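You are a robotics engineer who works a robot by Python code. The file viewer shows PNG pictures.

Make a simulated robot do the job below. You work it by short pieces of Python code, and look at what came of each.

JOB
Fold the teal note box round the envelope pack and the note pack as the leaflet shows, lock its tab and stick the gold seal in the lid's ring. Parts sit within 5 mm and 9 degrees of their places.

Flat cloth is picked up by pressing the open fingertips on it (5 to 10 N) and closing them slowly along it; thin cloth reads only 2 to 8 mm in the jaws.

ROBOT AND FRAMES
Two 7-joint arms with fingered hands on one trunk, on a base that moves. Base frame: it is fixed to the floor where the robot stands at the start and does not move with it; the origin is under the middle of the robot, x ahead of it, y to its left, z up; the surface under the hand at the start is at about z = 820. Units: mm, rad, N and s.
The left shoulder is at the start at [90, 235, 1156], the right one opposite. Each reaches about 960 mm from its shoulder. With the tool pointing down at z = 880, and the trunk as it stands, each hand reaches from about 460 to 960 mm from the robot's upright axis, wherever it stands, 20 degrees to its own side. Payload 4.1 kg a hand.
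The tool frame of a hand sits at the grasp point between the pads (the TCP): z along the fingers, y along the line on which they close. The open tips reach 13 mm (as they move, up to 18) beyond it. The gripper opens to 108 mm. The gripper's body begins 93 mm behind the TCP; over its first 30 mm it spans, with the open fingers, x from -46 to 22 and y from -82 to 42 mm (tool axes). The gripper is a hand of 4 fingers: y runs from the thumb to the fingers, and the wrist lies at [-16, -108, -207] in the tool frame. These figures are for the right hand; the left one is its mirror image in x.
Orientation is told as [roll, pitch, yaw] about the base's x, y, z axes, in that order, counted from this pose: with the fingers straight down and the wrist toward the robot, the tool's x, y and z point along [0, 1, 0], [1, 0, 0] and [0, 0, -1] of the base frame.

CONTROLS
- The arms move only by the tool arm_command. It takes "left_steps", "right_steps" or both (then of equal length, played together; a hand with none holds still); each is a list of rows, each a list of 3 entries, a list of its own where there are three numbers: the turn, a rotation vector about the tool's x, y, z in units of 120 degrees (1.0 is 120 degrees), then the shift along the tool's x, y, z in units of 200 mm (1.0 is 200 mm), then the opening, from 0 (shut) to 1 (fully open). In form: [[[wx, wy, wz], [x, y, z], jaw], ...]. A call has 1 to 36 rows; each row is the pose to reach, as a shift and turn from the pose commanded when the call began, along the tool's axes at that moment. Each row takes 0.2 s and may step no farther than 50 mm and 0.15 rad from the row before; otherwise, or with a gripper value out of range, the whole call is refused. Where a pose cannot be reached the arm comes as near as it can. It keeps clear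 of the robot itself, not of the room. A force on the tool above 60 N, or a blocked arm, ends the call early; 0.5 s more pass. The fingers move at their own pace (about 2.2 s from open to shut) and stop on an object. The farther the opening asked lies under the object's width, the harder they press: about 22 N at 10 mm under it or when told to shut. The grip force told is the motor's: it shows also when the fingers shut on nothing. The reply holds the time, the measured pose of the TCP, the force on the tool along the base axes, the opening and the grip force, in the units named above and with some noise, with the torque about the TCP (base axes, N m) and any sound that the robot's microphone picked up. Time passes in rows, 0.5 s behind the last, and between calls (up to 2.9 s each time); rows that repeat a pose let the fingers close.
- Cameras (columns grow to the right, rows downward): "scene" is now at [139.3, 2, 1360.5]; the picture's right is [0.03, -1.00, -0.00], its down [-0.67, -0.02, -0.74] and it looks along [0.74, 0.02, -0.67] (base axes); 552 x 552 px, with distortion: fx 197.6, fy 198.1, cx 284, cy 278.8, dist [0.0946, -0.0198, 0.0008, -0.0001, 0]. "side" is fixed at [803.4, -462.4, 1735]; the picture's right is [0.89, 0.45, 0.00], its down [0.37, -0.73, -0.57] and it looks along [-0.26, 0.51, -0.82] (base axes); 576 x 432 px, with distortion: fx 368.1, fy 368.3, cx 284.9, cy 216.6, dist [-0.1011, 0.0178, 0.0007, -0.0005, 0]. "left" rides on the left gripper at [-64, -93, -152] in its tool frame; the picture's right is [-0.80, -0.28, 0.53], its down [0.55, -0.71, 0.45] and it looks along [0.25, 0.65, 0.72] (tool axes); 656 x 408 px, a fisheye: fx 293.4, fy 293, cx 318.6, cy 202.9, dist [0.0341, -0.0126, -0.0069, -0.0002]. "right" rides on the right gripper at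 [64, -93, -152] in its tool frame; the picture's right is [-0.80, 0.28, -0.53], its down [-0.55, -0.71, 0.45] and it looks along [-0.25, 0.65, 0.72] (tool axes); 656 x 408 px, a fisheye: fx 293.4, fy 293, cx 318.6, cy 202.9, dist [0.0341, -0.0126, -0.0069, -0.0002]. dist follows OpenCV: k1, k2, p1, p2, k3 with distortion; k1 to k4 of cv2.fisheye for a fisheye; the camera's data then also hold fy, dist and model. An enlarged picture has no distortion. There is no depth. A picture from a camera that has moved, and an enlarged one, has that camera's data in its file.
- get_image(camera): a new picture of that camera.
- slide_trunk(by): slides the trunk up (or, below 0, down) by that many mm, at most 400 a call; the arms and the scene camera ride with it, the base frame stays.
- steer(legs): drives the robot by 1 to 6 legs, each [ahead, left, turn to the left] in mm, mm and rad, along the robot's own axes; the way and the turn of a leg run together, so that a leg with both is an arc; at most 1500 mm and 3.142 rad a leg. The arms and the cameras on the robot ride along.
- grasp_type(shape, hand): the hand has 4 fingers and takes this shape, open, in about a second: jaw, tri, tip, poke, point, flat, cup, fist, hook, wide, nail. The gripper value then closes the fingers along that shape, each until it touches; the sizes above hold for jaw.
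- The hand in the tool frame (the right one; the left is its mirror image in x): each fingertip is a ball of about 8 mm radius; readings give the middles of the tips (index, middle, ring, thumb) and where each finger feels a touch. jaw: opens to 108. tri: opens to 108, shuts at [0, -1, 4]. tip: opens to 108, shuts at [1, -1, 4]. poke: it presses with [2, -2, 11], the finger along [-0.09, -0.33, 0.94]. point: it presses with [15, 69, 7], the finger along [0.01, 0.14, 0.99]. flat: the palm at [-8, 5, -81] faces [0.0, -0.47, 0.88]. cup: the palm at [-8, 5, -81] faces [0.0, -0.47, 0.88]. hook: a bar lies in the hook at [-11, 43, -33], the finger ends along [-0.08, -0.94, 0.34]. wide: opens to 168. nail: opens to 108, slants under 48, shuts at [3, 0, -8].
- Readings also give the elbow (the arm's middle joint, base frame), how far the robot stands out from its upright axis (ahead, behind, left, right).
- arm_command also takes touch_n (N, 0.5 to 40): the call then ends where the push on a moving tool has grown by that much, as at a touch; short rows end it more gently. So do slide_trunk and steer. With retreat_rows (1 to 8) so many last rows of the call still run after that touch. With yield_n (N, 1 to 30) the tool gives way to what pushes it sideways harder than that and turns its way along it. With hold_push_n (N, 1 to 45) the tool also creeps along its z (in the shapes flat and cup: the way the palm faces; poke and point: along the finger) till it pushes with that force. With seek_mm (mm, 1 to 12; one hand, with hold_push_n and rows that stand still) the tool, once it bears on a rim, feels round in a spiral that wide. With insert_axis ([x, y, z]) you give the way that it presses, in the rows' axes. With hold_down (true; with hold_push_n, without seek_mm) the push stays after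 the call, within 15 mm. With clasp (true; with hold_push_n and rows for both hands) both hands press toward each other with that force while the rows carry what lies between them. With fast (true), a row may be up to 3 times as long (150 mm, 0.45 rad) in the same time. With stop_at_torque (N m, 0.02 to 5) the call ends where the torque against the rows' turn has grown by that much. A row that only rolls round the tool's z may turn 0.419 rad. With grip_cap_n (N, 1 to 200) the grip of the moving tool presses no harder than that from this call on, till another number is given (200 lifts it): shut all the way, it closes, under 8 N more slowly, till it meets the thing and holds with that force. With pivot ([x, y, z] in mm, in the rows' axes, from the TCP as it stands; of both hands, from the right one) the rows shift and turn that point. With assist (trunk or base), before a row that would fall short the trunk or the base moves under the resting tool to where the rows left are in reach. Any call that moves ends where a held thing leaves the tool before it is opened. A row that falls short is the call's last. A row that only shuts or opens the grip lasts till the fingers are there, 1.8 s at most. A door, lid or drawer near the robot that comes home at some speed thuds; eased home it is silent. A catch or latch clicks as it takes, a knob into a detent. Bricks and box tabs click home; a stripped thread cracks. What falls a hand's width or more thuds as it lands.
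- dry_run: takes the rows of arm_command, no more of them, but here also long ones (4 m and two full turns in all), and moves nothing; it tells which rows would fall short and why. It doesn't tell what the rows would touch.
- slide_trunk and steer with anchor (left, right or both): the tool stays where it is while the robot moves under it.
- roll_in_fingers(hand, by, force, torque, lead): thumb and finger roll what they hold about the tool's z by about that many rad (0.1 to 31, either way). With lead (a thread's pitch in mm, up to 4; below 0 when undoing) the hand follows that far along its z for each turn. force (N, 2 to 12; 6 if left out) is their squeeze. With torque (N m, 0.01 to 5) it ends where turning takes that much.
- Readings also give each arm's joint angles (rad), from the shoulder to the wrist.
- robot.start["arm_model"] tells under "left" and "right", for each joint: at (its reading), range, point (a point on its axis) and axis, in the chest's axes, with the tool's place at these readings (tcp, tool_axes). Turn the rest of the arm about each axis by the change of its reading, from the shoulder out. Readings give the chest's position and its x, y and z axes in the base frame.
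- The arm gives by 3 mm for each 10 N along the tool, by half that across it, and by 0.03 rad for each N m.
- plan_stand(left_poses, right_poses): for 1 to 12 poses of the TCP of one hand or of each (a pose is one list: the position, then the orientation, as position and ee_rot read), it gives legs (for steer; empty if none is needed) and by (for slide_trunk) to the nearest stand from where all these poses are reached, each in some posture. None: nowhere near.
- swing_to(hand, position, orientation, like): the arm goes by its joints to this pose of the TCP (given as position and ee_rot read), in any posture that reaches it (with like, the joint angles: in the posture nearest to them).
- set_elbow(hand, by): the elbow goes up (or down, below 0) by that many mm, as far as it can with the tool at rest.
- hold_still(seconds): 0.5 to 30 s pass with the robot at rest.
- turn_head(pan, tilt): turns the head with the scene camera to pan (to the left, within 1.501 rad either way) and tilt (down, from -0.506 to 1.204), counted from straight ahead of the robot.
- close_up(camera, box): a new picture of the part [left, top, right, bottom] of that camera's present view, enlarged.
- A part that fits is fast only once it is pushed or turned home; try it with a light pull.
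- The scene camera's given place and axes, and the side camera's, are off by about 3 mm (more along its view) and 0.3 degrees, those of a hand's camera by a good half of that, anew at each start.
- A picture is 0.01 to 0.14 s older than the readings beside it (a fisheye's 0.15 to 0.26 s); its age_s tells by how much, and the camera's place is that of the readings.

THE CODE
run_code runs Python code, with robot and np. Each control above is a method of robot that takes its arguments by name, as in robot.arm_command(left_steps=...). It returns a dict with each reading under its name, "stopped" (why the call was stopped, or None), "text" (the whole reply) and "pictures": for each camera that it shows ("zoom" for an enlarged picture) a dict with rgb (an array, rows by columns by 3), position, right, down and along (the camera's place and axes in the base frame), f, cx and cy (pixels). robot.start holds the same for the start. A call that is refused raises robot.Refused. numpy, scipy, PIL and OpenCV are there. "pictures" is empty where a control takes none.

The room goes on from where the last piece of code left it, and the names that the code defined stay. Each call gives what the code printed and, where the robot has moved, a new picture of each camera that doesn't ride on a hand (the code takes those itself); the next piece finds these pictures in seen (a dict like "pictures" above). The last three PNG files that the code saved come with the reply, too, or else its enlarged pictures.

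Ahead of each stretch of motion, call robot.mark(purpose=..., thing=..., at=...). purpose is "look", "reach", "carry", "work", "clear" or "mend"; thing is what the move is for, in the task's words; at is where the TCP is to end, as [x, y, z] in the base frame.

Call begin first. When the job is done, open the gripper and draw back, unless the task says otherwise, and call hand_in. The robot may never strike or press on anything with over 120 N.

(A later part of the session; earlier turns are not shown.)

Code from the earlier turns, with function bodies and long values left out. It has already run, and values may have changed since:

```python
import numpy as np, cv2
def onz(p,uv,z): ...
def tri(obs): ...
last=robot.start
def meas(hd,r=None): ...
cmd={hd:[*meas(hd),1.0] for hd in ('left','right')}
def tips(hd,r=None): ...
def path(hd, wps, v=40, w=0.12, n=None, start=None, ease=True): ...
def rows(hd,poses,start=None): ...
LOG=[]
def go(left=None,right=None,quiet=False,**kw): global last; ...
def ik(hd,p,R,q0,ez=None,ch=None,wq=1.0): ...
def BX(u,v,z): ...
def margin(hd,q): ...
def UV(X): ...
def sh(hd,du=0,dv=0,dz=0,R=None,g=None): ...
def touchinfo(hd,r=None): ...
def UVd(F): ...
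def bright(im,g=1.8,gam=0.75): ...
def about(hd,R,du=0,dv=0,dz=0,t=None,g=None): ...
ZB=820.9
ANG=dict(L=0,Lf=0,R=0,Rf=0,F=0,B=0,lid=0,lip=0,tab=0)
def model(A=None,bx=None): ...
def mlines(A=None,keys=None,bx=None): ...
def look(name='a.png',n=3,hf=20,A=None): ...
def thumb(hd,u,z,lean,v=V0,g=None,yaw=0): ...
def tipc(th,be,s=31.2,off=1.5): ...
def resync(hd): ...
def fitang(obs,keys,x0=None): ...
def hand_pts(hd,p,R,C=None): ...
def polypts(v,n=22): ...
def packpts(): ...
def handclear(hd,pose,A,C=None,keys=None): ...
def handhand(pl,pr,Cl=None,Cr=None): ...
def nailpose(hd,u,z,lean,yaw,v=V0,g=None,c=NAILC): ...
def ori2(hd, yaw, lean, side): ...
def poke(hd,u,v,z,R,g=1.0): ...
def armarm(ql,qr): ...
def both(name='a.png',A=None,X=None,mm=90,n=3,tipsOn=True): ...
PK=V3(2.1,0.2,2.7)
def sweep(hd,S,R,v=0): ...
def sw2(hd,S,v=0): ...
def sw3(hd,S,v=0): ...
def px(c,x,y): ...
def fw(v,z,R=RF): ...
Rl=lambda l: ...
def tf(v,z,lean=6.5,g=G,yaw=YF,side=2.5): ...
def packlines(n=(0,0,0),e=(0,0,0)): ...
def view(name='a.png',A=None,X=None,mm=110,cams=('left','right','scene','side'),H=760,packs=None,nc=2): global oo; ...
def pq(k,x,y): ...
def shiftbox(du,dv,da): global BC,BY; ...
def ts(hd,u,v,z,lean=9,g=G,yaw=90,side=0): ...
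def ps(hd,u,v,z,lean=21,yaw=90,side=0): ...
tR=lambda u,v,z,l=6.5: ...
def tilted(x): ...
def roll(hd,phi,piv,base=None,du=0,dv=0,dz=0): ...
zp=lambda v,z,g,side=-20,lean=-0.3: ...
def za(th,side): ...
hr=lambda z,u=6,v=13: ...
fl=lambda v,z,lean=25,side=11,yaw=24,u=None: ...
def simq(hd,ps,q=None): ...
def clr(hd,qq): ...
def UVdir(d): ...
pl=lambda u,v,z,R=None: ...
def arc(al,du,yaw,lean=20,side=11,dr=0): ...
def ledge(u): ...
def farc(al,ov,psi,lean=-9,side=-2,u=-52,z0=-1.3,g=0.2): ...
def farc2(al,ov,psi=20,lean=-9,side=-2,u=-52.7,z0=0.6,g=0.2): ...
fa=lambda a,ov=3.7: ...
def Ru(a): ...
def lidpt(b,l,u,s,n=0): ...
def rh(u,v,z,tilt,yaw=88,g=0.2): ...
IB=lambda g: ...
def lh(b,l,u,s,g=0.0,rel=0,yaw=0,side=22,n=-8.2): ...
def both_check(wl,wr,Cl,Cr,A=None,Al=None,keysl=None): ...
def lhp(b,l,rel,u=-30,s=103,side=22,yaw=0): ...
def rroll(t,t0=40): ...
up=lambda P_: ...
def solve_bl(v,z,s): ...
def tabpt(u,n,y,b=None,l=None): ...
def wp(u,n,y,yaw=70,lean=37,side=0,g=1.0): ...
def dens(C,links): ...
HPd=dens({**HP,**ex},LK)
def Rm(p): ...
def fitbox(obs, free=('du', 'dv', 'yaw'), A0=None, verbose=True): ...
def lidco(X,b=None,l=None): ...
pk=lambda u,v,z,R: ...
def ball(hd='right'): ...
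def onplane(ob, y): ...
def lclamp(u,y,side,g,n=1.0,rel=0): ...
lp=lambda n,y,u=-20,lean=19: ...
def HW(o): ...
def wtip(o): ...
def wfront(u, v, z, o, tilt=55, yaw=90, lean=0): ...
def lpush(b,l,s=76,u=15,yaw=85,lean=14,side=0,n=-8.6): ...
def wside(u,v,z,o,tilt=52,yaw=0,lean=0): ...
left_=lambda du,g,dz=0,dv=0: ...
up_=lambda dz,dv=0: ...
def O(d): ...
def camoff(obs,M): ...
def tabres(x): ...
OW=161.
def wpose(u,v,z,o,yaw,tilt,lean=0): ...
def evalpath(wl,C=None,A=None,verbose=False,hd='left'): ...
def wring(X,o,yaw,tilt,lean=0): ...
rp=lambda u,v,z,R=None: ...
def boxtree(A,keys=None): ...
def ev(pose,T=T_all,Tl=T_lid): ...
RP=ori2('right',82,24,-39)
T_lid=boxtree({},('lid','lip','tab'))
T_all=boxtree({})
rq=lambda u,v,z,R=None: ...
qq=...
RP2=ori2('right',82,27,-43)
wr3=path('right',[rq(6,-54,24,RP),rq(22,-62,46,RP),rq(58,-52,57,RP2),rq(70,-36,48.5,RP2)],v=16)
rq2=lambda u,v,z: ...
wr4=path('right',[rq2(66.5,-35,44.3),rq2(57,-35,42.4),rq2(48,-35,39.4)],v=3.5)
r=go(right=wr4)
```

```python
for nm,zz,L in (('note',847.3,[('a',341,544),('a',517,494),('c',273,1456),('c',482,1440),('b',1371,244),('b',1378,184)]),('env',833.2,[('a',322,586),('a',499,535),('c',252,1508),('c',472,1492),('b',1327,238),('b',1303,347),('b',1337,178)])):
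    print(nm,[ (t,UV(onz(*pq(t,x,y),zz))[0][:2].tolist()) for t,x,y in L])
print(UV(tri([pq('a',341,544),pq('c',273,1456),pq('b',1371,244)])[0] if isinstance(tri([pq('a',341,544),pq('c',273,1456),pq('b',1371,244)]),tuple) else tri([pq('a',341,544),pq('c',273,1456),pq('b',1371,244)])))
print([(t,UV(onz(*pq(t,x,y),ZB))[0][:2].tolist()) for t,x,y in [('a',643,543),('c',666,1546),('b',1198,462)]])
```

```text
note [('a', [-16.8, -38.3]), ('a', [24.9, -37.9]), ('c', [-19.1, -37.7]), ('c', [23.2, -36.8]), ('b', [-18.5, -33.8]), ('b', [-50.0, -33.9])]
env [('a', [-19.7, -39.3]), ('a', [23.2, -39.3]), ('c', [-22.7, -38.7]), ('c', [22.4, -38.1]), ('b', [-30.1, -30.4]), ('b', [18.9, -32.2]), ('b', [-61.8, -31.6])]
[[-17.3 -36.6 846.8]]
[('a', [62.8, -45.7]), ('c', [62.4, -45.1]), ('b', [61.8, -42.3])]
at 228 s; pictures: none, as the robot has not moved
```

```python
ANG.update(B=74,lid=63.5,R=84,Rf=58)
T_lid=boxtree({},('lid','lip','tab')); T_all=boxtree({})
pl,Rl=meas('left'); HLh=hand_pts('left',pl,Rl,HW(141)); HLc=np.array([c for c,r in HLh.values()]); HLr=np.array([r for c,r in HLh.values()])
wa=path('right',[rq2(46.2,-35,39.4)],n=2)
wb=path('right',[rq2(57,-35.5,46),rq2(68,-46,60),rq(60,-62,96,ori2('right',83,22,-32)),rq(38,-42,126,ori2('right',84,17,-14)),lpush(74,63.5,76,22,84,14,-2,n=-24),lpush(74,63.5,76,21,84,14,0,n=-10)],v=17,start=list(wa[-1]))
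wc=path('right',[lpush(75,70,76,21,84,14,0),lpush(76,76,76,21,84,14,0)],v=5,start=list(wb[-1]))
qq=np.array(last['right_joint angles']); ql=np.array(last['left_joint angles'])
for P in wb+wc[::2]+[wc[-1]]:
    qq,e,J=ik('right',P[0],P[1],qq); b=P[0]+P[1]@PK
    print(UV(b)[0]-[0,0,ZB],np.round(ev(P,T_all,T_lid)).astype(int),round(T_all.query(b)[0]-7.5,1),clr('right',qq),armarm(ql,qq),round(margin('right',qq),2))
print(len(wa+wb+wc))
```

```text
[ 49.4 -32.8  39.1] [ 0  8 72 41 38] -2.9 (333, 49, 243) (150, 'palm', 'palm') 0.43
[ 56.3 -33.3  43.4] [ 5 12 77 45 42] -4.1 (340, 53, 242) (157, 'palm', 'palm') 0.43
[ 66.1 -39.1  52. ] [18 23 88 54 48] 8.6 (351, 62, 246) (168, 'palm', 'palm') 0.41
[ 67.7 -47.6  64.8] [33 33 95 67 59] 20.9 (354, 80, 252) (170, 'palm', 'palm') 0.37
[ 64.7 -55.9  80.5] [36 29 97 83 75] 29.3 (351, 109, 255) (168, 'palm', 'palm') 0.33
[ 61.4 -60.   95.2] [39 29 97 98 92] 29.0 (348, 136, 253) (160, 'cam', 'palm') 0.32
[ 55.5 -56.4 109.1] [ 39  27  92 113 111] 26.6 (340, 167, 234) (153, 'cam', 'palm') 0.37
[ 46.1 -47.9 121.4] [ 39  26  81 126 131] 25.6 (329, 183, 210) (146, 'cam', 'palm') 0.22
[ 38.2 -38.3 125.5] [ 38  24  70 130 144] 23.9 (318, 190, 185) (142, 'palm', 'palm') 0.1
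[ 31.8 -22.5 122.6] [ 33  19  57 127 151] 18.7 (308, 188, 162) (133, 'palm', 'palm') 0.06
[ 26.3  -3.2 116.2] [ 28  15  40 121 158] 15.1 (297, 182, 136) (127, 'palm', 'palm') 0.02
[ 22.7  11.4 108. ] [ 29  19  29 113 163] 18.6 (289, 174, 113) (126, 'palm', 'palm') 0.02
[ 21.9  14.  100.4] [ 25  15  26 106 161] 14.7 (286, 166, 103) (125, 'palm', 'palm') 0.02
[21.2  7.9 94.2] [ 17   6  25  99 154] 5.9 (283, 160, 106) (122, 'palm', 'palm') 0.02
[21.   5.3 92. ] [ 14   3  24  97 152] 2.5 (283, 157, 107) (120, 'palm', 'palm') 0.02
[21.   3.8 90.8] [ 12   1  25  96 150] 0.7 (282, 156, 108) (120, 'palm', 'palm') 0.02
[21.  -2.6 84.8] [  3  -6  20  90 143] -6.6 (281, 150, 115) (116, 'palm', 'palm') 0.03
[21.  -8.5 78.3] [ -3  -6  17  83 135] 1.9 (280, 144, 120) (113, 'palm', 'palm') 0.04
[21.  -9.7 76.8] [ -3  -6  16  82 134] 3.8 (279, 142, 122) (113, 'palm', 'palm') 0.04
23
at 228 s; pictures: none, as the robot has not moved
```

```python
print(qq.round(2))
r=robot.dry_run(right_steps=rows('right',wa+wb+wc)); print(r['text'])
```

```text
[ 1.93  0.8  -2.53  1.69  0.71  0.68  0.79]
every row is in reach
right fingertips at the last pose, as now bent (base frame): [[719.0, -137.0, 898.0], [732.0, -153.0, 949.0], [750.0, -157.0, 956.0], [716.0, -153.0, 943.0]]
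at 228 s; pictures: scene, side
```

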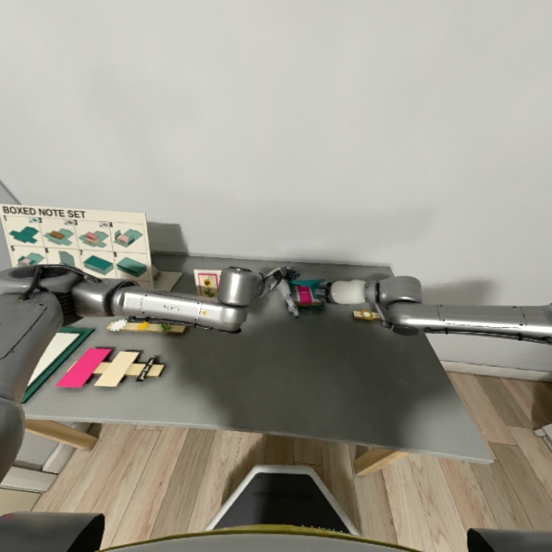

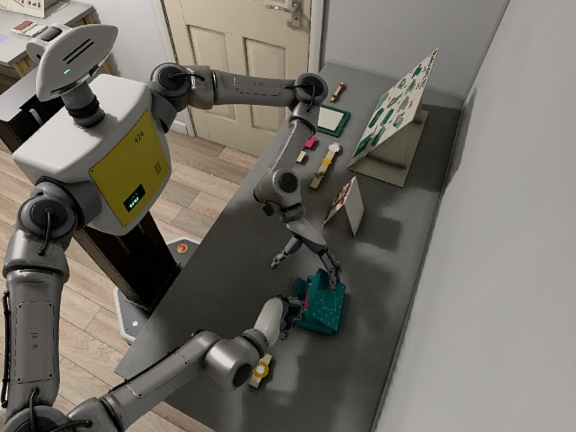

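```python
wb=path('right',[rq2(57,-35.5,46),rq(66,-50,58,ori2('right',82,19,-42)),rq(48,-68,92,ori2('right',83,13,-32)),rq(30,-44,124,ori2('right',84,13,-14)),lpush(74,63.5,78,22,84,14,-2,n=-24),lpush(74,63.5,76,21,84,14,0,n=-10)],v=17,start=list(wa[-1]))
qq=np.array(last['right_joint angles'])
for P in wb+wc[::2]+[wc[-1]]:
    qq,e,J=ik('right',P[0],P[1],qq); b=P[0]+P[1]@PK
    print(UV(b)[0]-[0,0,ZB],np.round(ev(P,T_all,T_lid)).astype(int),round(T_all.query(b)[0]-7.5,1),clr('right',qq),round(margin('right',qq),2),qq.round(2))
```

```text
[ 49.5 -32.7  39.1] [ 0  8 72 41 38] -3.0 (333, 49, 243) 0.43 [ 1.08  1.21 -1.57  2.08  0.91  0.14 -0.51]
[ 56.4 -33.3  43.4] [ 5 12 77 45 42] -4.1 (340, 53, 242) 0.43 [ 1.11  1.23 -1.61  2.08  0.91  0.17 -0.49]
[ 65.  -40.4  51.2] [17 21 84 53 53] 7.2 (343, 70, 252) 0.36 [ 1.01  1.26 -1.45  2.15  0.87  0.   -0.46]
[ 66.1 -51.6  62.1] [31 32 91 64 65] 19.4 (339, 94, 262) 0.29 [ 0.95  1.27 -1.34  2.22  0.81 -0.16 -0.35]
[ 59.1 -60.9  75.4] [40 35 88 78 82] 31.8 (332, 120, 267) 0.24 [ 1.03  1.28 -1.36  2.27  0.88 -0.25 -0.31]
[ 50.8 -66.   88.9] [ 40  33  85  92 102] 32.6 (323, 146, 269) 0.22 [ 1.12  1.28 -1.38  2.3   0.98 -0.32 -0.27]
[ 43.8 -62.5 103. ] [ 38  28  81 106 119] 27.7 (317, 164, 257) 0.24 [ 1.26  1.27 -1.42  2.27  1.29 -0.36 -0.39]
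[ 36.7 -52.7 117.4] [ 37  25  70 121 138] 24.4 (311, 182, 233) 0.33 [ 1.31  1.23 -1.34  2.19  1.66 -0.48 -0.58]
[ 31.  -41.4 123.6] [ 37  23  61 128 150] 22.7 (305, 190, 198) 0.44 [ 1.31  1.17 -1.26  2.07  1.88 -0.61 -0.68]
[ 27.  -25.2 121.5] [ 32  18  51 126 155] 17.9 (298, 188, 171) 0.55 [ 1.31  1.11 -1.23  1.97  1.97 -0.68 -0.73]
[ 24.   -5.2 116.2] [ 27  14  39 121 161] 14.3 (292, 183, 140) 0.67 [ 1.3   1.04 -1.2   1.84  2.05 -0.76 -0.79]
[ 22.3  10.  108.9] [ 28  18  30 114 164] 18.2 (288, 175, 115) 0.75 [ 1.3   0.98 -1.17  1.73  2.11 -0.83 -0.83]
[ 21.9  12.6 101.6] [ 25  15  26 107 161] 14.6 (286, 167, 104) 0.72 [ 1.29  0.96 -1.17  1.67  2.14 -0.87 -0.85]
[21.2  7.5 94.5] [ 17   6  25 100 154] 5.9 (284, 160, 106) 0.71 [ 1.28  0.96 -1.17  1.68  2.15 -0.87 -0.85]
[21.   5.3 92. ] [ 14   3  24  97 152] 2.5 (283, 157, 107) 0.71 [ 1.28  0.96 -1.17  1.68  2.15 -0.87 -0.84]
[21.   3.8 90.8] [ 12   1  25  96 150] 0.7 (282, 156, 108) 0.71 [ 1.27  0.96 -1.18  1.69  2.15 -0.86 -0.84]
[21.  -2.6 84.8] [  3  -6  20  90 143] -6.6 (281, 150, 115) 0.72 [ 1.27  0.97 -1.18  1.71  2.14 -0.84 -0.84]
[21.  -8.5 78.3] [ -3  -6  17  83 135] 1.9 (280, 144, 120) 0.73 [ 1.25  0.98 -1.19  1.74  2.13 -0.83 -0.83]
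[21.  -9.7 76.8] [ -3  -6  16  82 134] 3.8 (279, 142, 122) 0.73 [ 1.25  0.98 -1.19  1.74  2.13 -0.82 -0.83]
at 228 s; pictures: none, as the robot has not moved
```

```python
r=go(right=wa,quiet=True); print(r['stopped'],UV(ball())-[0,0,ZB])
robot.mark(purpose='work',thing='lid of the note box',at=wc[-1][0].round().tolist())
wb=path('right',[rq2(57,-35.5,46),rq(66,-50,58,ori2('right',82,19,-42)),rq(48,-68,92,ori2('right',83,13,-32)),rq(30,-44,124,ori2('right',84,13,-14)),lpush(74,63.5,78,22,84,14,-2,n=-24),lpush(74,63.5,76,21,84,14,0,n=-10)],v=17)
wc=path('right',[lpush(75,70,76,21,84,14,0),lpush(76,76,76,21,84,14,0)],v=5,start=list(wb[-1]))
r=go(right=wb+wc)
print(UV(ball())-[0,0,ZB],UVd(r['right_ft_force']))
view('a.png',A={'B':76,'lid':76,'R':92,'Rf':71,'L':90,'Lf':68},X=BX(0,-5,845),mm=100,packs=((1.2,0,0),(0,0,0)),H=900)
```

```text
None [[ 45.  -34.   41.1]]
t 234.4 stopped: None
right p [721.3, -137.0, 900.3] rpy [ -0.2 -14.2  95.1] F [0.8, 0.4, 0.9] open 0.1 grip 0.1 elb [526.9, -544.7, 1134.6]
   tips [[1.9, -0.6, 2.2], [-9.7, -4.5, -51.5], [-26.9, -8.2, -60.0], [5.8, -3.7, -44.4]] err [-1.6  1.4 -0. ] 0.36 q [1.262, 0.997, -1.204, 1.778, 2.115, -0.796, -0.805]
  > right_touch: [[5.0, 2.0, 11.8], -, -, -]
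  > right joints allow a turn about the tool's z of: [0.349, -2.618]
[[ 19.3 -10.9  76.8]] [-0.23  0.86  0.9 ]
at 234 s; pictures: scene, side, a.png
```

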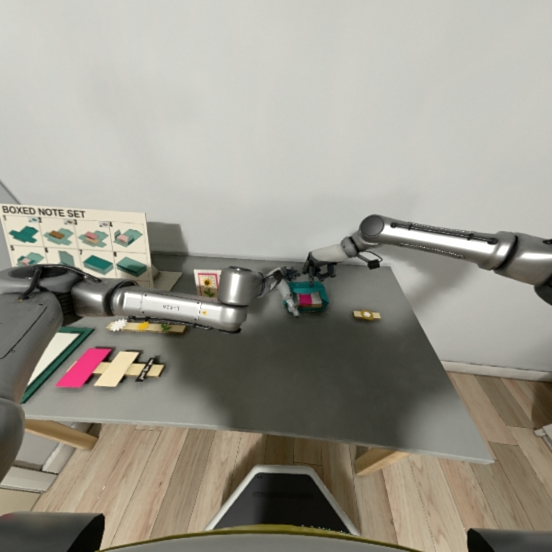

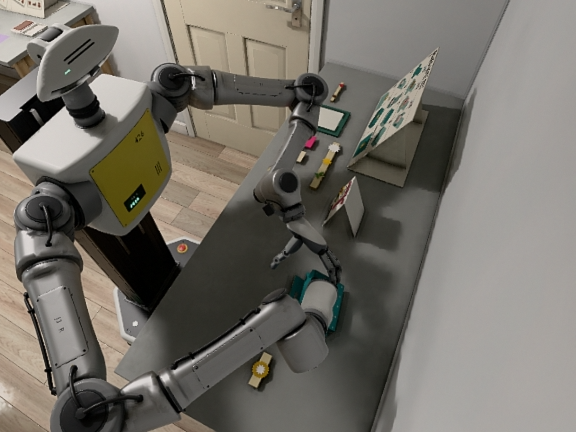

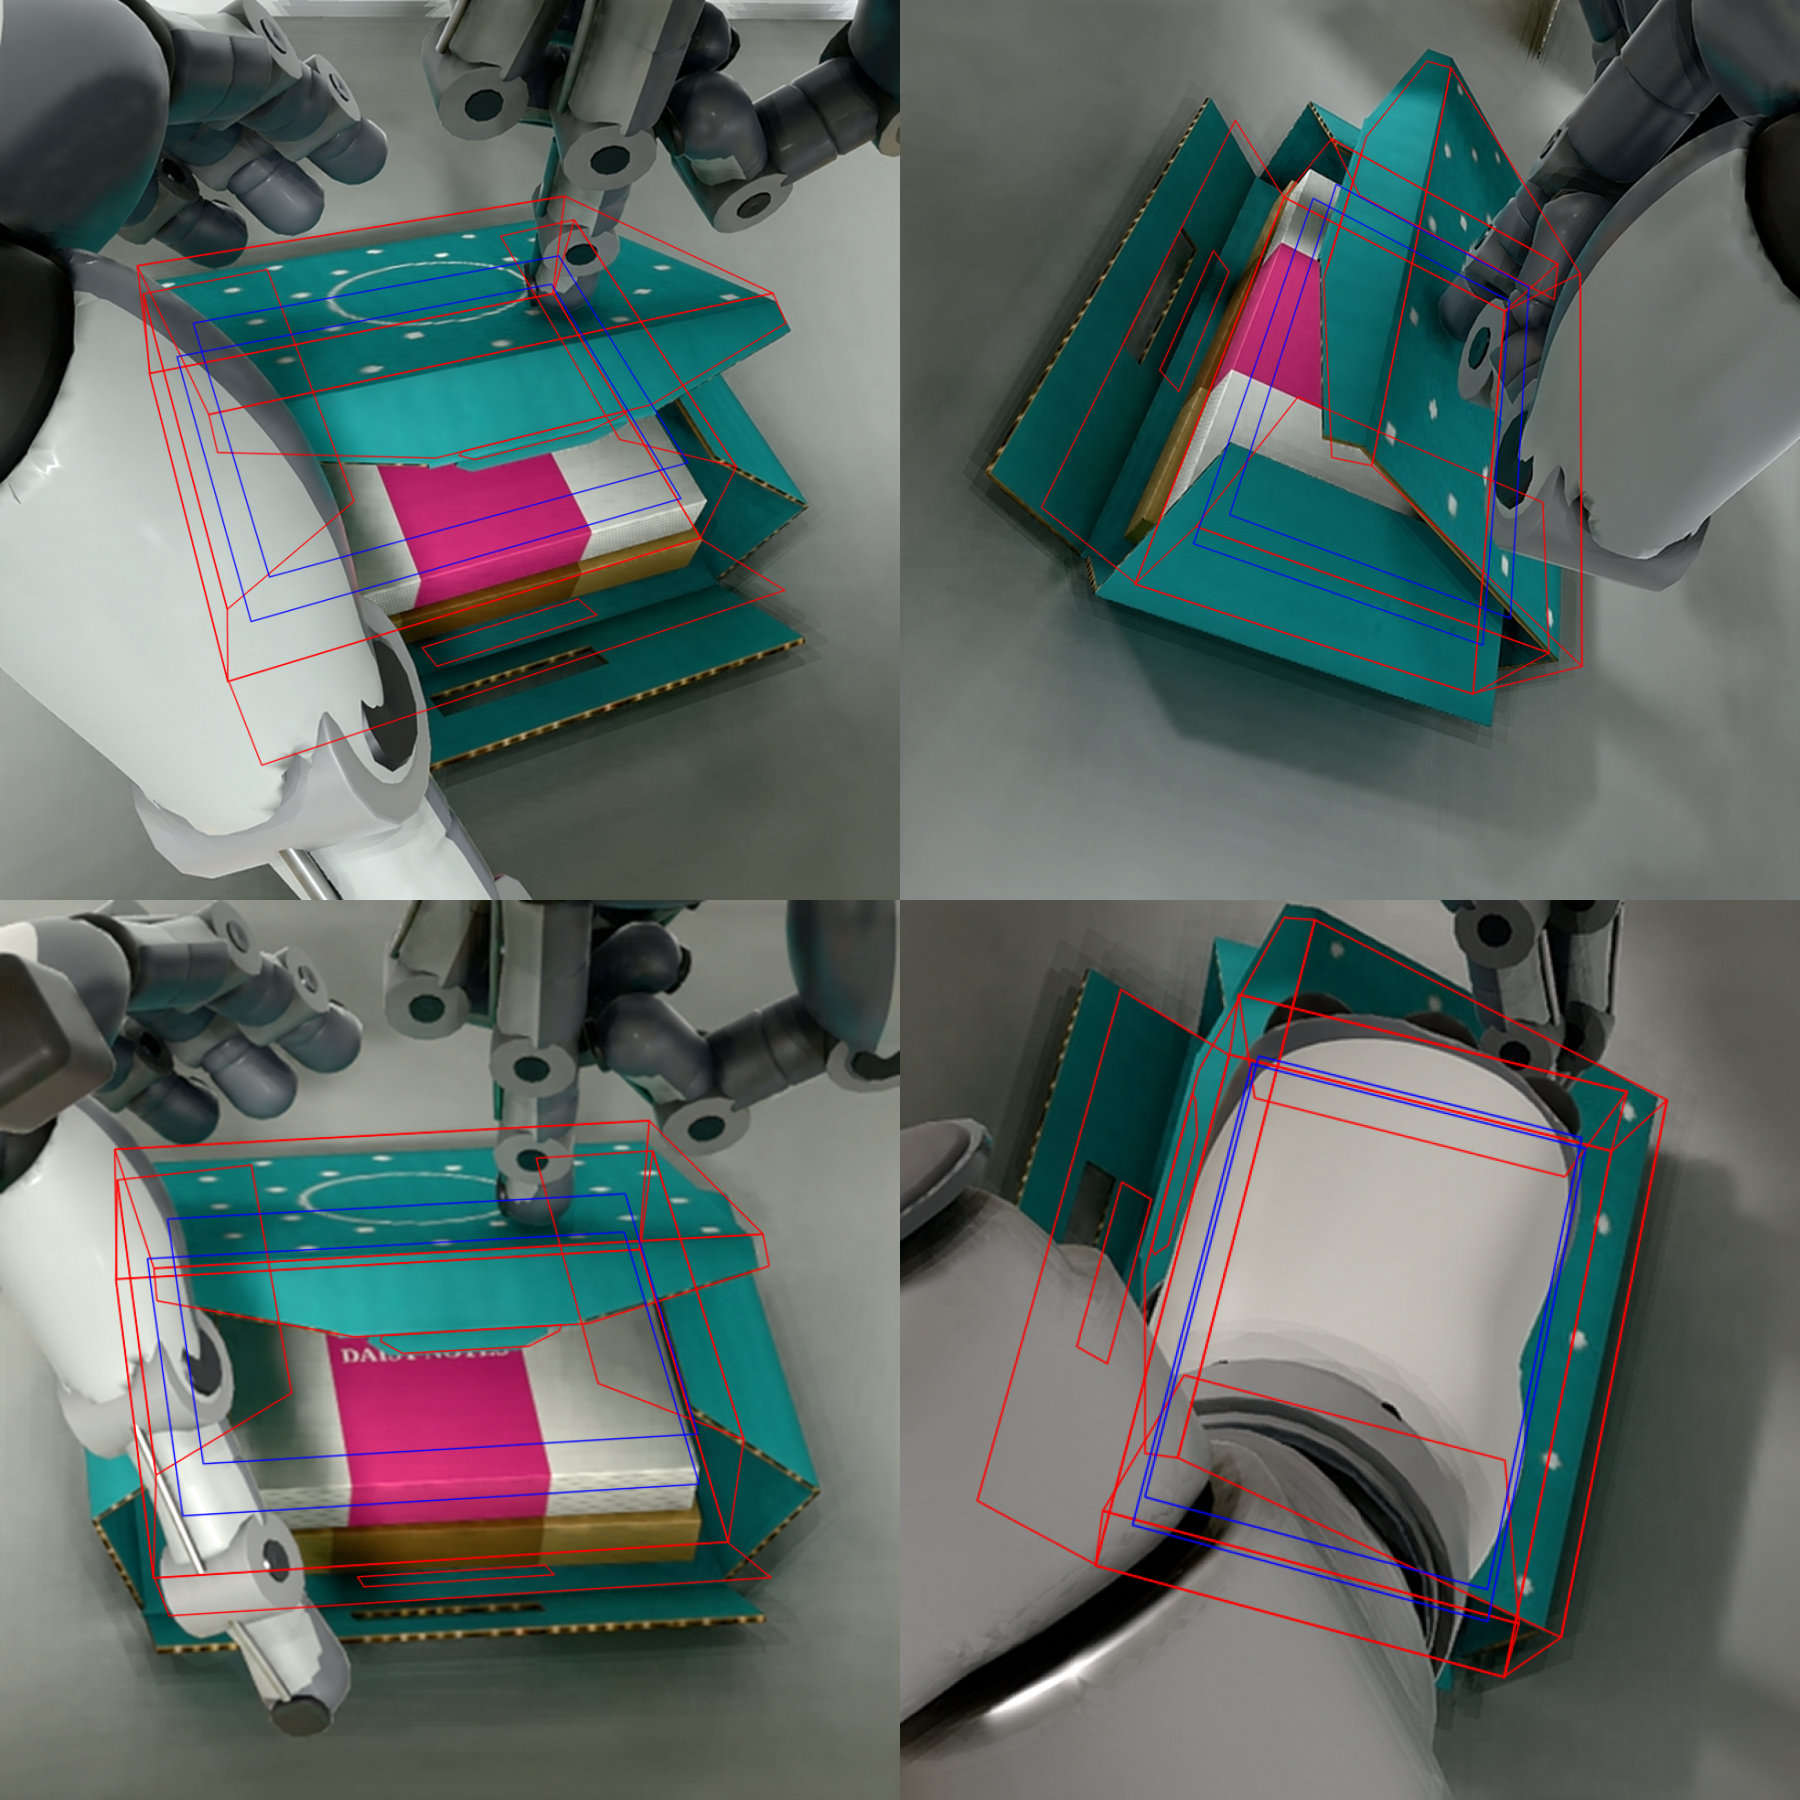

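```python
obs=O({'a':[('F',2,805,641),('base',1,720,582),('R',1,806,506),('Rf',1,716,461),('lid',2,773,303),('lip',4,789,331),('slot',2,607,663)],
 'b':[('F',1,1210,99),('F',2,988,472),('L',1,1312,102),('R',1,1098,593),('R',2,1492,724),('Rf',1,1227,443),('lid',2,1365,448),('lip',4,1323,439),('lid',1,1452,56),('lid',3,1558,658)],
 'c':[('F',2,767,1618),('F',1,157,1650),('R',1,818,1490),('L',1,92,1520),('Rf',1,693,1412),('base',1,724,1582),('base',0,143,1612)],
 'd':[('F',1,1087,969),('L',1,1215,939),('lid',0,1650,1097),('R',2,1448,1688)]})
P,bx_=fitbox(obs,('du','dv','yaw','F','B','lid','lip','R','Rf','L'),{'R':60,'Rf':80,'L':62,'Lf':75,'B':76,'lid':72})
```

```text
{'du': -1.7, 'dv': -10.6, 'yaw': -1.1, 'F': 37.7, 'B': 64.8, 'lid': 84.5, 'lip': 54.5, 'R': 60.3, 'Rf': 90.2, 'L': 70.2} [0.8 1.3 0.8 1.4 0.8 0.4 0.4 0.3 0.4 0.2 0.6 0.2 0.7 0.9 0.5 0.5 0.2 0.8 0.4 1.1 0.5 0.1 1.1 0.5 0.7 1.  0.3 1. ]
at 234 s; pictures: none, as the robot has not moved
```

```python
shiftbox(P['du'],P['dv'],P['yaw']); ANG.update({k:round(float(P[k]),1) for k in ('F','B','lid','lip','R','Rf','L')}); ANG['Lf']=84; B0,L0=ANG['B'],ANG['lid']
print(ANG, UV(ball())-[0,0,ZB], UV(tips('left'))-[0,0,ZB]); 
M=model(); print({k:(UV(M[k])-[0,0,ZB]).tolist() for k in ('R','Rf','L','Lf','lid')})
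view('a.png',X=BX(0,0,845),mm=100,packs=((1.2,0,0),(0,0,0)),H=900)
```

```text
[ 715.35 -115.67  820.86] 10.28
{'L': 70.2, 'Lf': 84, 'R': 60.3, 'Rf': 90.2, 'F': 37.7, 'B': 64.8, 'lid': 84.5, 'lip': 54.5, 'tab': 87.5} [[21.   0.  76.8]] [[ -18.8   31.4   92.8]
 [ -33.1   30.4   80.3]
 [ -47.4   33.4   72.3]
 [ -41.8 -123.7   80.9]]
{'R': [[62.2, -45.0, 0.0], [78.2, -44.5, 28.100000000000023], [78.2, 44.5, 28.100000000000023], [62.2, 45.0, 0.0]], 'Rf': [[78.2, -44.5, 28.100000000000023], [51.0, -34.6, 43.39999999999998], [51.0, 34.6, 43.39999999999998], [78.2, 44.5, 28.100000000000023]], 'L': [[-62.2, -45.0, 0.0], [-73.1, -44.5, 30.399999999999977], [-73.1, 44.5, 30.399999999999977], [-62.2, 45.0, 0.0]], 'Lf': [[-73.1, -44.5, 30.399999999999977], [-45.1, -34.6, 44.0], [-45.1, 34.6, 44.0], [-73.1, 44.5, 30.399999999999977]], 'lid': [[-62.0, 59.7, 31.300000000000068], [-62.0, -21.4, 79.5], [62.0, -21.4, 79.5], [62.0, 59.7, 31.300000000000068]]}
at 234 s; pictures: a.png
```

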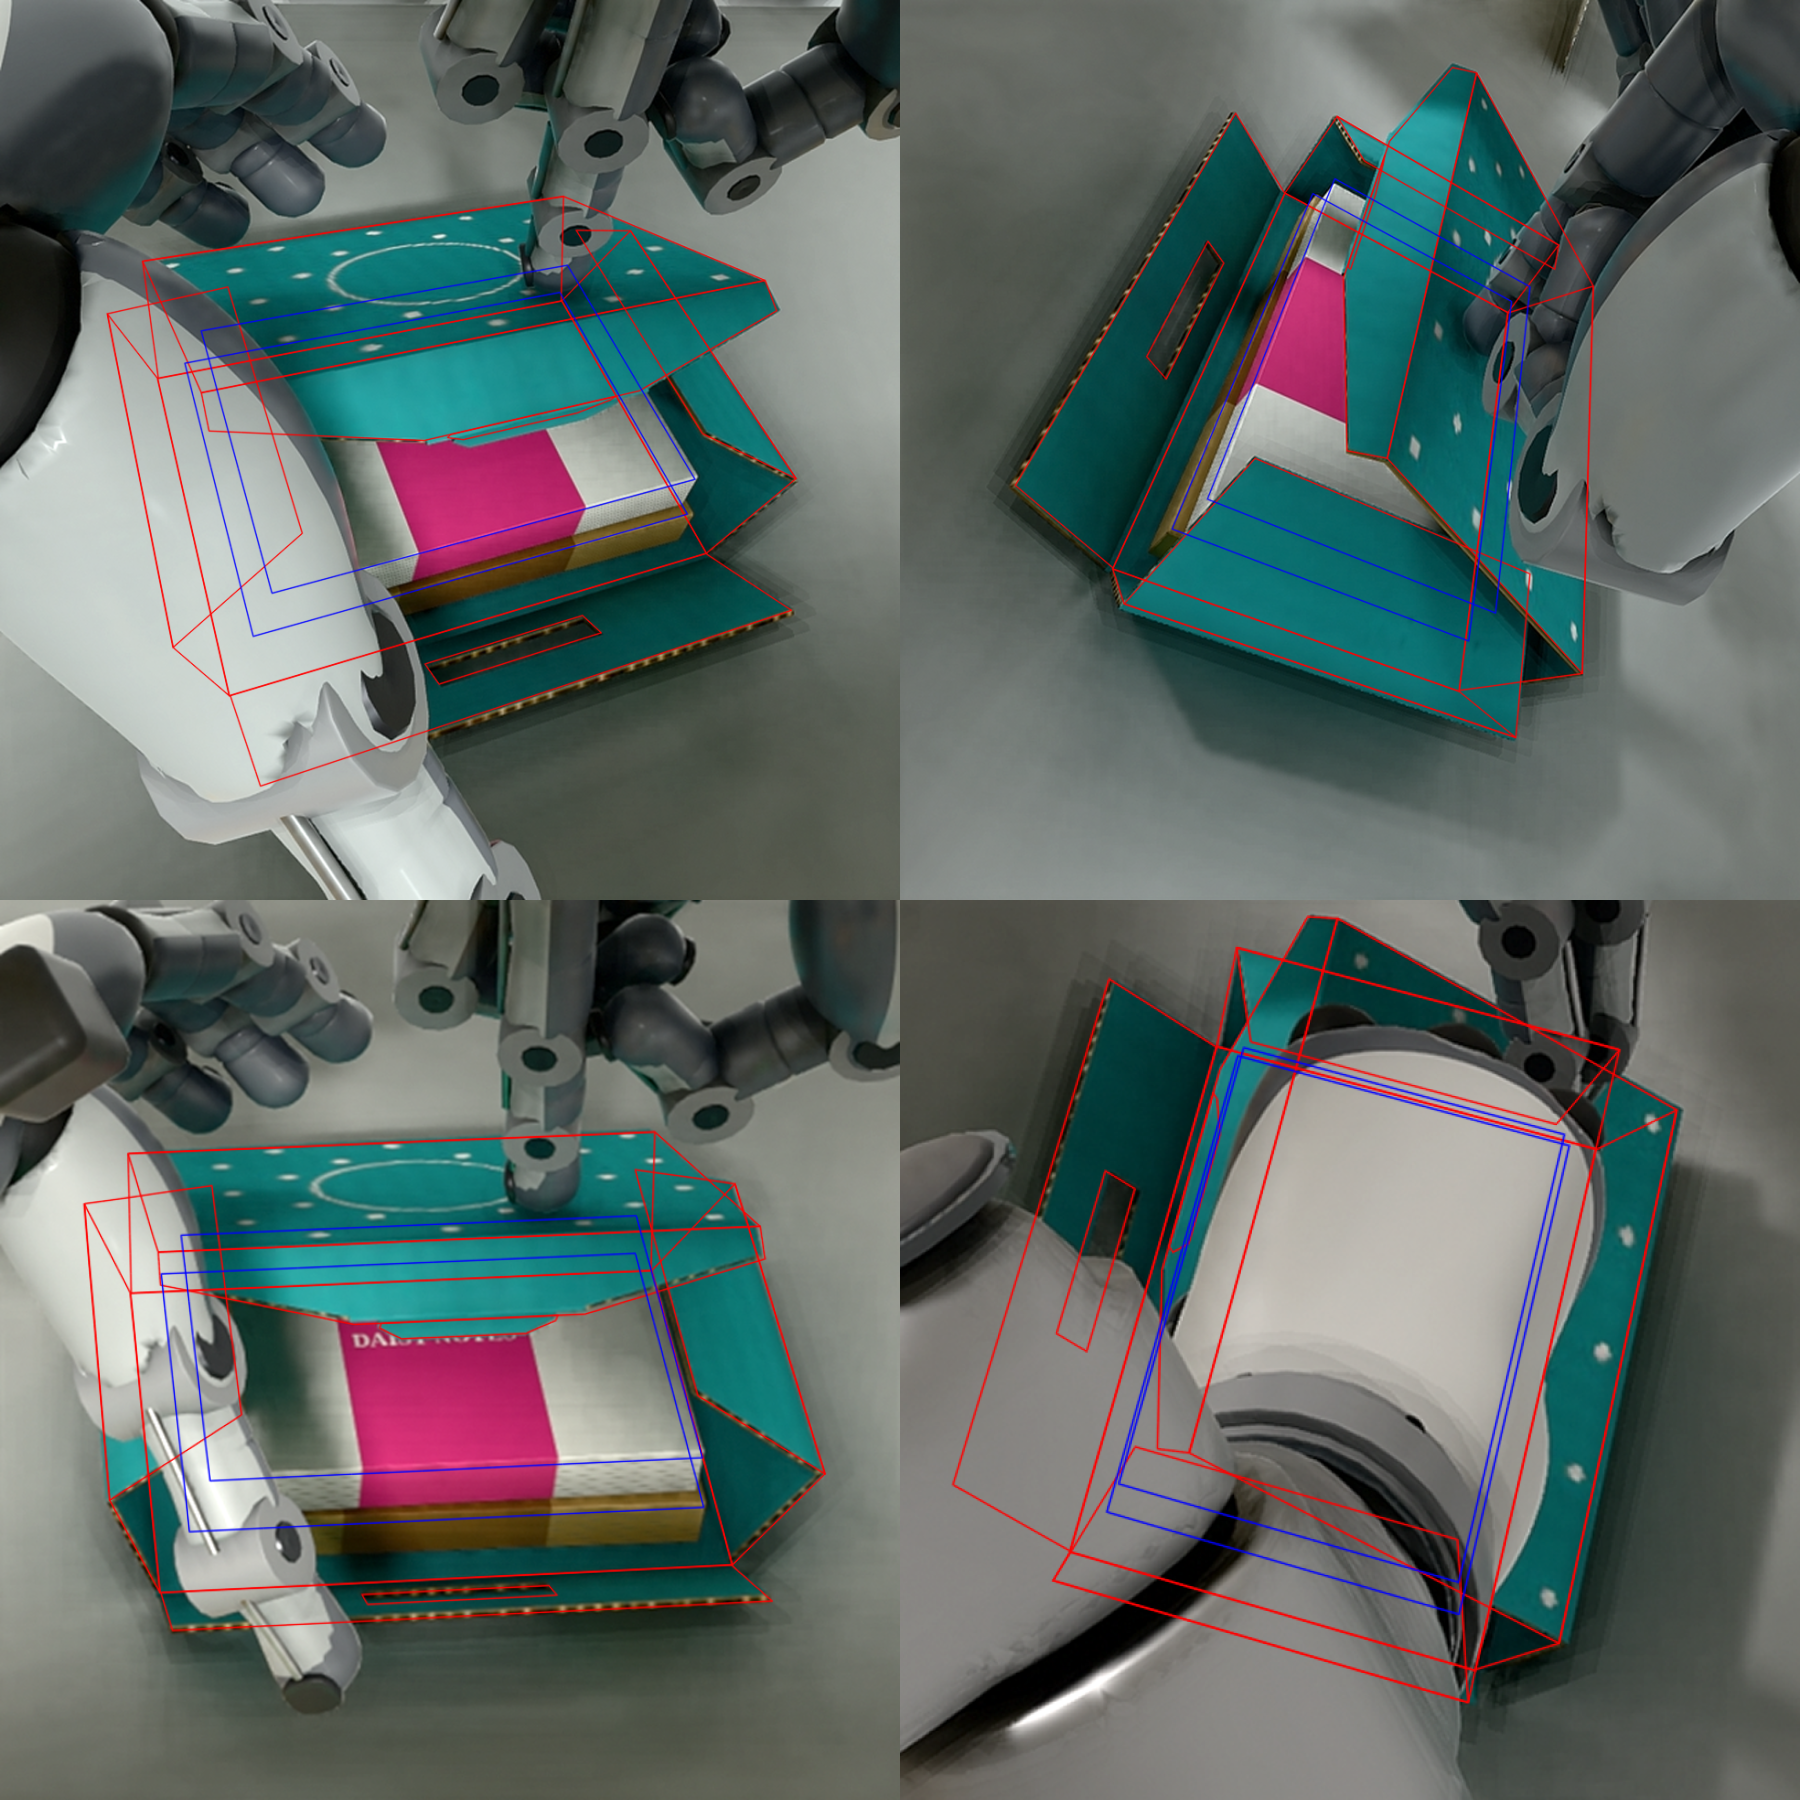

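```python
import linecache
ks=[k for k in linecache.cache if not k.endswith('.py')]
print(len(ks),ks[-3:])
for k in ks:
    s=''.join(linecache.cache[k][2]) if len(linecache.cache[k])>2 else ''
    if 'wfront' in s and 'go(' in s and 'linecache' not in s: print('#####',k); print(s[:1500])
```

```text
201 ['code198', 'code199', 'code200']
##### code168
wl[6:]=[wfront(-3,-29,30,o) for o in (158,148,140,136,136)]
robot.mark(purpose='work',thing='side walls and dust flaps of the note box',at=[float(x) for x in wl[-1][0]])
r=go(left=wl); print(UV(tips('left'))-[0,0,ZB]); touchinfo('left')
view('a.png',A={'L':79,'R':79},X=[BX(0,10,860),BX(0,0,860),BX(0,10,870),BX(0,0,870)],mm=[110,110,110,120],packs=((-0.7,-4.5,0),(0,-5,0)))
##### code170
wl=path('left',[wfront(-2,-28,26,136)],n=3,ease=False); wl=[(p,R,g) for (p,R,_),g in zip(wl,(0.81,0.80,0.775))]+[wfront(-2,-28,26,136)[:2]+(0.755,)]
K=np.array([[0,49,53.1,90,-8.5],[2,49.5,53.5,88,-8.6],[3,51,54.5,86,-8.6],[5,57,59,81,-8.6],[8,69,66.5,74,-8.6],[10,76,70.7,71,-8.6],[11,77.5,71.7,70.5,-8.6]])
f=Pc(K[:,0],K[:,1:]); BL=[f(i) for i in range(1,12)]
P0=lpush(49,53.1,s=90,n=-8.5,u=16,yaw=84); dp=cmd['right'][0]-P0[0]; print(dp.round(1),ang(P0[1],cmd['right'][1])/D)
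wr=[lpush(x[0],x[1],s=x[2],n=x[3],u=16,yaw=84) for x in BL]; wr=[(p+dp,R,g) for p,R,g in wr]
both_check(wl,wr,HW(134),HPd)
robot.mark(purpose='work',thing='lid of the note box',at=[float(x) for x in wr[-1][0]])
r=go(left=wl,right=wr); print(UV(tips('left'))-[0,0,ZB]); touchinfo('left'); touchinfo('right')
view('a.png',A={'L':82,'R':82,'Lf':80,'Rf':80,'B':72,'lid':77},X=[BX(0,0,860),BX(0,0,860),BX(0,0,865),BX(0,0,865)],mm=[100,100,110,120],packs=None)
at 234 s; pictures: none, as the robot has not moved
```

```python
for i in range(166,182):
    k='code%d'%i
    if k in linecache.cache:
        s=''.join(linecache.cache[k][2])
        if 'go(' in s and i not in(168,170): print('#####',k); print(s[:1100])
for r in LOG[-16:]:
    print(r.get('time'),r['stopped'],{k:(np.round(v,1).tolist() if not isinstance(v,str) else v) for k,v in r.items() if k in('left_opening','left_grip_force','left_ft_force','right_ft_force','left_gripper_opening')})
print([k for k in LOG[-1]])
```

```text
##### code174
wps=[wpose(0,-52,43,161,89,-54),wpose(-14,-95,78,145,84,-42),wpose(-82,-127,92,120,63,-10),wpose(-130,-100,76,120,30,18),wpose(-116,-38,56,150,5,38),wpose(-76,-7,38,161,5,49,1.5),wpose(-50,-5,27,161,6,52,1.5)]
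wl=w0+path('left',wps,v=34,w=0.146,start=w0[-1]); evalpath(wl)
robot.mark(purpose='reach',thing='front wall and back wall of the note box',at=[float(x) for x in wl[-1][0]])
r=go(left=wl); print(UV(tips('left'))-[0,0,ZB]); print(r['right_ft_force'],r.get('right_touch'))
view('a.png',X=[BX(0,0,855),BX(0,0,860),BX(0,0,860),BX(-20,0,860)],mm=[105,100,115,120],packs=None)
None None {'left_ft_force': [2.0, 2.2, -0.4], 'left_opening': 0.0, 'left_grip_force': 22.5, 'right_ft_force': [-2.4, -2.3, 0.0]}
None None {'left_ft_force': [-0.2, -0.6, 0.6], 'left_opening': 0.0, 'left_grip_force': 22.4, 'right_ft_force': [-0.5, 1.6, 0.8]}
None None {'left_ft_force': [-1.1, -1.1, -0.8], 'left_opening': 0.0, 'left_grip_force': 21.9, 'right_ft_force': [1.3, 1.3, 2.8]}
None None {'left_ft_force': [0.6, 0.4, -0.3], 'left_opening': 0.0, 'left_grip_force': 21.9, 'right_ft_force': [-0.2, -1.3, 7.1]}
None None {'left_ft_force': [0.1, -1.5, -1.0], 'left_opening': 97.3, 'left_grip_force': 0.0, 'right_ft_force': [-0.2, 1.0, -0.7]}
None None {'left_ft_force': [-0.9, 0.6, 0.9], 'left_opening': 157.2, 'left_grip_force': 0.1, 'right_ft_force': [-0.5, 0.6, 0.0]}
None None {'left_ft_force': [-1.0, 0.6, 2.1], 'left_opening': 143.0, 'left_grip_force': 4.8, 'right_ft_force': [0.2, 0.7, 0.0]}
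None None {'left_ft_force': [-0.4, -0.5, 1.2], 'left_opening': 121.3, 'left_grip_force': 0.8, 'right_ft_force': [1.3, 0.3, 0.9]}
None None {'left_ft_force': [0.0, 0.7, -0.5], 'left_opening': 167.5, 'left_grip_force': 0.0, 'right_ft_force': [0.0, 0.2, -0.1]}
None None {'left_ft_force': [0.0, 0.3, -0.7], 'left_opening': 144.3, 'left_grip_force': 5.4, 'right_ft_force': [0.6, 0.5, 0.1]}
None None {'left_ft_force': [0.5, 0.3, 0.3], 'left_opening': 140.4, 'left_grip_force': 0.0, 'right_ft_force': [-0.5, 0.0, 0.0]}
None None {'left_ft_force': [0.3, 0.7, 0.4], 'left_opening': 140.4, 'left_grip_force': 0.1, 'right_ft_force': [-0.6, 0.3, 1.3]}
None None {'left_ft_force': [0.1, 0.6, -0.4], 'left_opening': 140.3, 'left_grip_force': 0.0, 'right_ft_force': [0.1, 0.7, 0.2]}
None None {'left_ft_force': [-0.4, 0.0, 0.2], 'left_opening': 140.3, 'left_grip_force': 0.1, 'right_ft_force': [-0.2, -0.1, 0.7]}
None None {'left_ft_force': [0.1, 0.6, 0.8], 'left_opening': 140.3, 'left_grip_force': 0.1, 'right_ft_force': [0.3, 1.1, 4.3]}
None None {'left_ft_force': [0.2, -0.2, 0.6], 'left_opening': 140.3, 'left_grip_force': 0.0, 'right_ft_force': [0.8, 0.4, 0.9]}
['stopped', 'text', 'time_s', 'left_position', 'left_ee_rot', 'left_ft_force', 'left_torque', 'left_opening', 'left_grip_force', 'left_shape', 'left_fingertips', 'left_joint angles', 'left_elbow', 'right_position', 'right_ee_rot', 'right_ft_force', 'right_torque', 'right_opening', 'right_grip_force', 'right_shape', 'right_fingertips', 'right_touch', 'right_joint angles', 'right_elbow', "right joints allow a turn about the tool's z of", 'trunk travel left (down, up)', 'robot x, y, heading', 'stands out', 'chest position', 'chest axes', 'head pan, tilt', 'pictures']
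at 234 s; pictures: none, as the robot has not moved
```

```python
pr_now=(*meas('right'),1.0)
print(cmd['left'][2]*OW, last['left_opening'])
st=wpose(-47,-6,19.5,150,6,52,1.5)
wl=path('left',[wring(BX(-56,60,ZB+70),142,5,44),wring(BX(-60,80,ZB+40),150,6,49),st],v=16)
evalpath(wl,verbose=True)
for o in (150,130,104,92):
    P_=wpose(-47,-6,19.5,o,6,52,1.5); H=hand_pts('left',P_[0],P_[1],HW(o)); print(o,{k:(UV(c)[0]-[0,0,ZB]).round().tolist() for k,(c,r) in H.items() if k in('i1','m1','r1','t1','r0','palm')})
for r in LOG:
    if r.get('left_shape')=='wide': print(r['left_opening'],r['left_fingertips'])
```

```text
135.0 140.3
8 hh,card,low,wall,margin,handcard,box [ 41.  53.  33. 215.  38.  61.   1.] end [ 77.  53.  33. 220.  55.  65.   1.]
[[ 20 108 115 250  32  97  14]
 [ 31  94 114 238  35  85  22]
 [ 41  81 111 227  38  75  28]
 [ 54  66  95 219  44  66  22]
 [ 65  55  76 215  48  61  15]
 [ 71  53  57 217  51  61  10]
 [ 75  53  39 219  54  64   4]
 [ 77  53  33 220  55  65   1]]
150 {'i1': [-29.0, 76.0, 35.0], 'm1': [-41.0, 77.0, 20.0], 'r0': [-123.0, 26.0, 49.0], 'r1': [-55.0, 78.0, 8.0], 't1': [-55.0, -89.0, 21.0], 'palm': [-140.0, -14.0, 84.0]}
130 {'i1': [-30.0, 66.0, 34.0], 'm1': [-42.0, 67.0, 20.0], 'r0': [-127.0, 26.0, 52.0], 'r1': [-56.0, 68.0, 8.0], 't1': [-54.0, -79.0, 21.0], 'palm': [-144.0, -14.0, 88.0]}
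104 {'i1': [-31.0, 53.0, 34.0], 'm1': [-43.0, 54.0, 19.0], 'r0': [-132.0, 27.0, 56.0], 'r1': [-57.0, 55.0, 8.0], 't1': [-53.0, -66.0, 21.0], 'palm': [-149.0, -14.0, 91.0]}
92 {'i1': [-32.0, 47.0, 34.0], 'm1': [-43.0, 48.0, 19.0], 'r0': [-133.0, 27.0, 57.0], 'r1': [-58.0, 49.0, 8.0], 't1': [-52.0, -60.0, 21.0], 'palm': [-150.0, -14.0, 92.0]}
157.2 [[-7.3, 89.6, -18.3], [10.1, 87.8, -16.5], [29.2, 86.8, -18.9], [10.1, -89.4, -14.1]]
143.0 [[-7.7, 78.7, -7.1], [10.1, 80.1, -7.3], [28.4, 76.7, -9.0], [9.4, -80.0, -5.9]]
121.3 [[-9.4, 67.0, -0.4], [10.1, 69.2, 0.0], [27.1, 64.0, -1.0], [8.0, -66.1, -0.9]]
167.5 [[-9.3, 92.0, -18.4], [9.6, 91.0, -18.7], [26.7, 91.6, -22.7], [9.9, -89.7, -15.7]]
144.3 [[-8.6, 76.0, -6.5], [10.4, 77.5, -7.5], [26.7, 78.7, -10.7], [8.8, -74.1, -3.8]]
140.4 [[-8.5, 79.5, -7.2], [10.4, 77.5, -7.5], [27.8, 78.7, -10.9], [8.5, -76.8, -6.8]]
140.4 [[-8.5, 79.5, -7.2], [10.4, 77.5, -7.5], [26.6, 79.4, -10.6], [8.5, -76.8, -6.8]]
140.3 [[-8.5, 79.5, -7.2], [10.4, 77.5, -7.5], [26.6, 79.4, -10.6], [8.5, -76.8, -6.8]]
140.3 [[-8.5, 79.5, -7.2], [10.4, 77.5, -7.5], [28.2, 78.8, -11.4], [8.5, -76.8, -6.8]]
140.3 [[-8.5, 79.5, -7.2], [10.4, 77.5, -7.5], [27.4, 79.0, -9.8], [8.5, -76.8, -6.8]]
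140.3 [[-8.5, 79.5, -7.2], [10.4, 77.5, -7.5], [26.5, 79.5, -11.3], [8.5, -76.8, -6.8]]
at 234 s; pictures: none, as the robot has not moved
```

```python
def wt(o):
    # measured tip places of the left hand in the wide shape
    os_=[92,121,140,144,157,167]; zf=np.interp(o,os_,[6.5,0,-7.3,-8,-15,-18.5]); zr=np.interp(o,os_,[3.5,-2.5,-10.5,-11.3,-18.5,-22.5]); zt=np.interp(o,os_,[4.5,-0.9,-6,-6.5,-13,-15.7]); xt=np.interp(o,os_,[6,8,8.7,8.8,10,10]); y=o/2+8
    return np.array([[-8.7,y,zf],[10.2,y,zf],[27.5,y,zr],[xt,-y,zt]])
for yaw,lean,z in ((6,1.5,19.5),(6,-2,19),(6,-3,18.5),(5,-3,18.5),(6,5,19)):
  for o in (150,131,92):
    P_=wpose(-46,-6,z,o,yaw,52,lean); print(yaw,lean,o,(UV(P_[0]+wt(o)@P_[1].T)-[0,0,ZB]).round().astype(int).tolist())
```

```text
6 1.5 150 [[-31, 76, 36], [-43, 77, 22], [-56, 78, 10], [-55, -88, 19]]
6 1.5 131 [[-31, 66, 35], [-42, 67, 20], [-55, 69, 8], [-53, -79, 19]]
6 1.5 92 [[-30, 47, 33], [-42, 48, 18], [-55, 49, 7], [-50, -60, 21]]
6 -2 150 [[-27, 76, 33], [-39, 77, 18], [-52, 78, 6], [-59, -88, 21]]
6 -2 131 [[-27, 66, 32], [-39, 67, 17], [-52, 69, 5], [-57, -79, 22]]
6 -2 92 [[-28, 46, 31], [-39, 48, 16], [-52, 49, 4], [-52, -60, 23]]
6 -3 150 [[-26, 75, 32], [-38, 77, 17], [-51, 78, 5], [-60, -88, 22]]
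6 -3 131 [[-26, 66, 31], [-38, 67, 16], [-50, 68, 4], [-58, -78, 22]]
6 -3 92 [[-27, 46, 30], [-38, 47, 15], [-51, 49, 3], [-53, -59, 23]]
5 -3 150 [[-28, 76, 32], [-39, 77, 17], [-52, 78, 5], [-58, -88, 22]]
5 -3 131 [[-27, 66, 31], [-39, 67, 16], [-52, 68, 4], [-56, -79, 22]]
5 -3 92 [[-28, 46, 30], [-39, 48, 15], [-52, 49, 3], [-52, -60, 23]]
6 5 150 [[-35, 76, 39], [-47, 77, 24], [-60, 78, 13], [-51, -89, 15]]
6 5 131 [[-34, 66, 38], [-46, 67, 23], [-59, 68, 11], [-50, -79, 16]]
6 5 92 [[-33, 47, 35], [-44, 48, 20], [-57, 49, 8], [-47, -60, 19]]
at 234 s; pictures: none, as the robot has not moved
```

```python
st=wpose(-46.5,-4,20.5,150,6,52,4)
wl=path('left',[wring(BX(-56,60,ZB+70),142,5,44),wring(BX(-61,82,ZB+42),150,6,49,2),st],v=16)
evalpath(wl)
robot.mark(purpose='reach',thing='front wall and back wall of the note box',at=st[0].round().tolist())
r=go(left=wl); print(UV(tips('left'))-[0,0,ZB])
view('a.png',X=BX(-15,0,845),mm=110,H=900)
```

```text
8 hh,card,low,wall,margin,handcard,box [ 41.  57.  29. 217.  38.  62.   4.] end [ 77.  58.  29. 223.  54.  66.   4.]
t 236.5 stopped: None
left p [702.0, -83.5, 841.8] rpy [-52.3  -2.3   7.2] F [-0.4, 0.5, -0.1] open 155.5 grip 0.1 elb [402.7, 371.7, 972.8]
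   tips [[-9.6, 85.6, -12.4], [10.1, 86.0, -12.6], [28.8, 85.9, -16.5], [10.4, -85.7, -13.0]] err [-2.5 -1.6 -1.5] 0.41 q [0.848, 0.803, -1.316, 1.984, 0.021, -0.648, 2.29]
  > right_touch: [[6.3, -1.0, 10.6], -, -, -]
  > left joints allow a turn about the tool's z of: [6.283, -1.92]
[[-33.4  77.6  39.5]
 [-45.5  79.3  24.1]
 [-60.   80.5  11.6]
 [-55.3 -92.   17.2]]
at 237 s; pictures: scene, side, a.png
```

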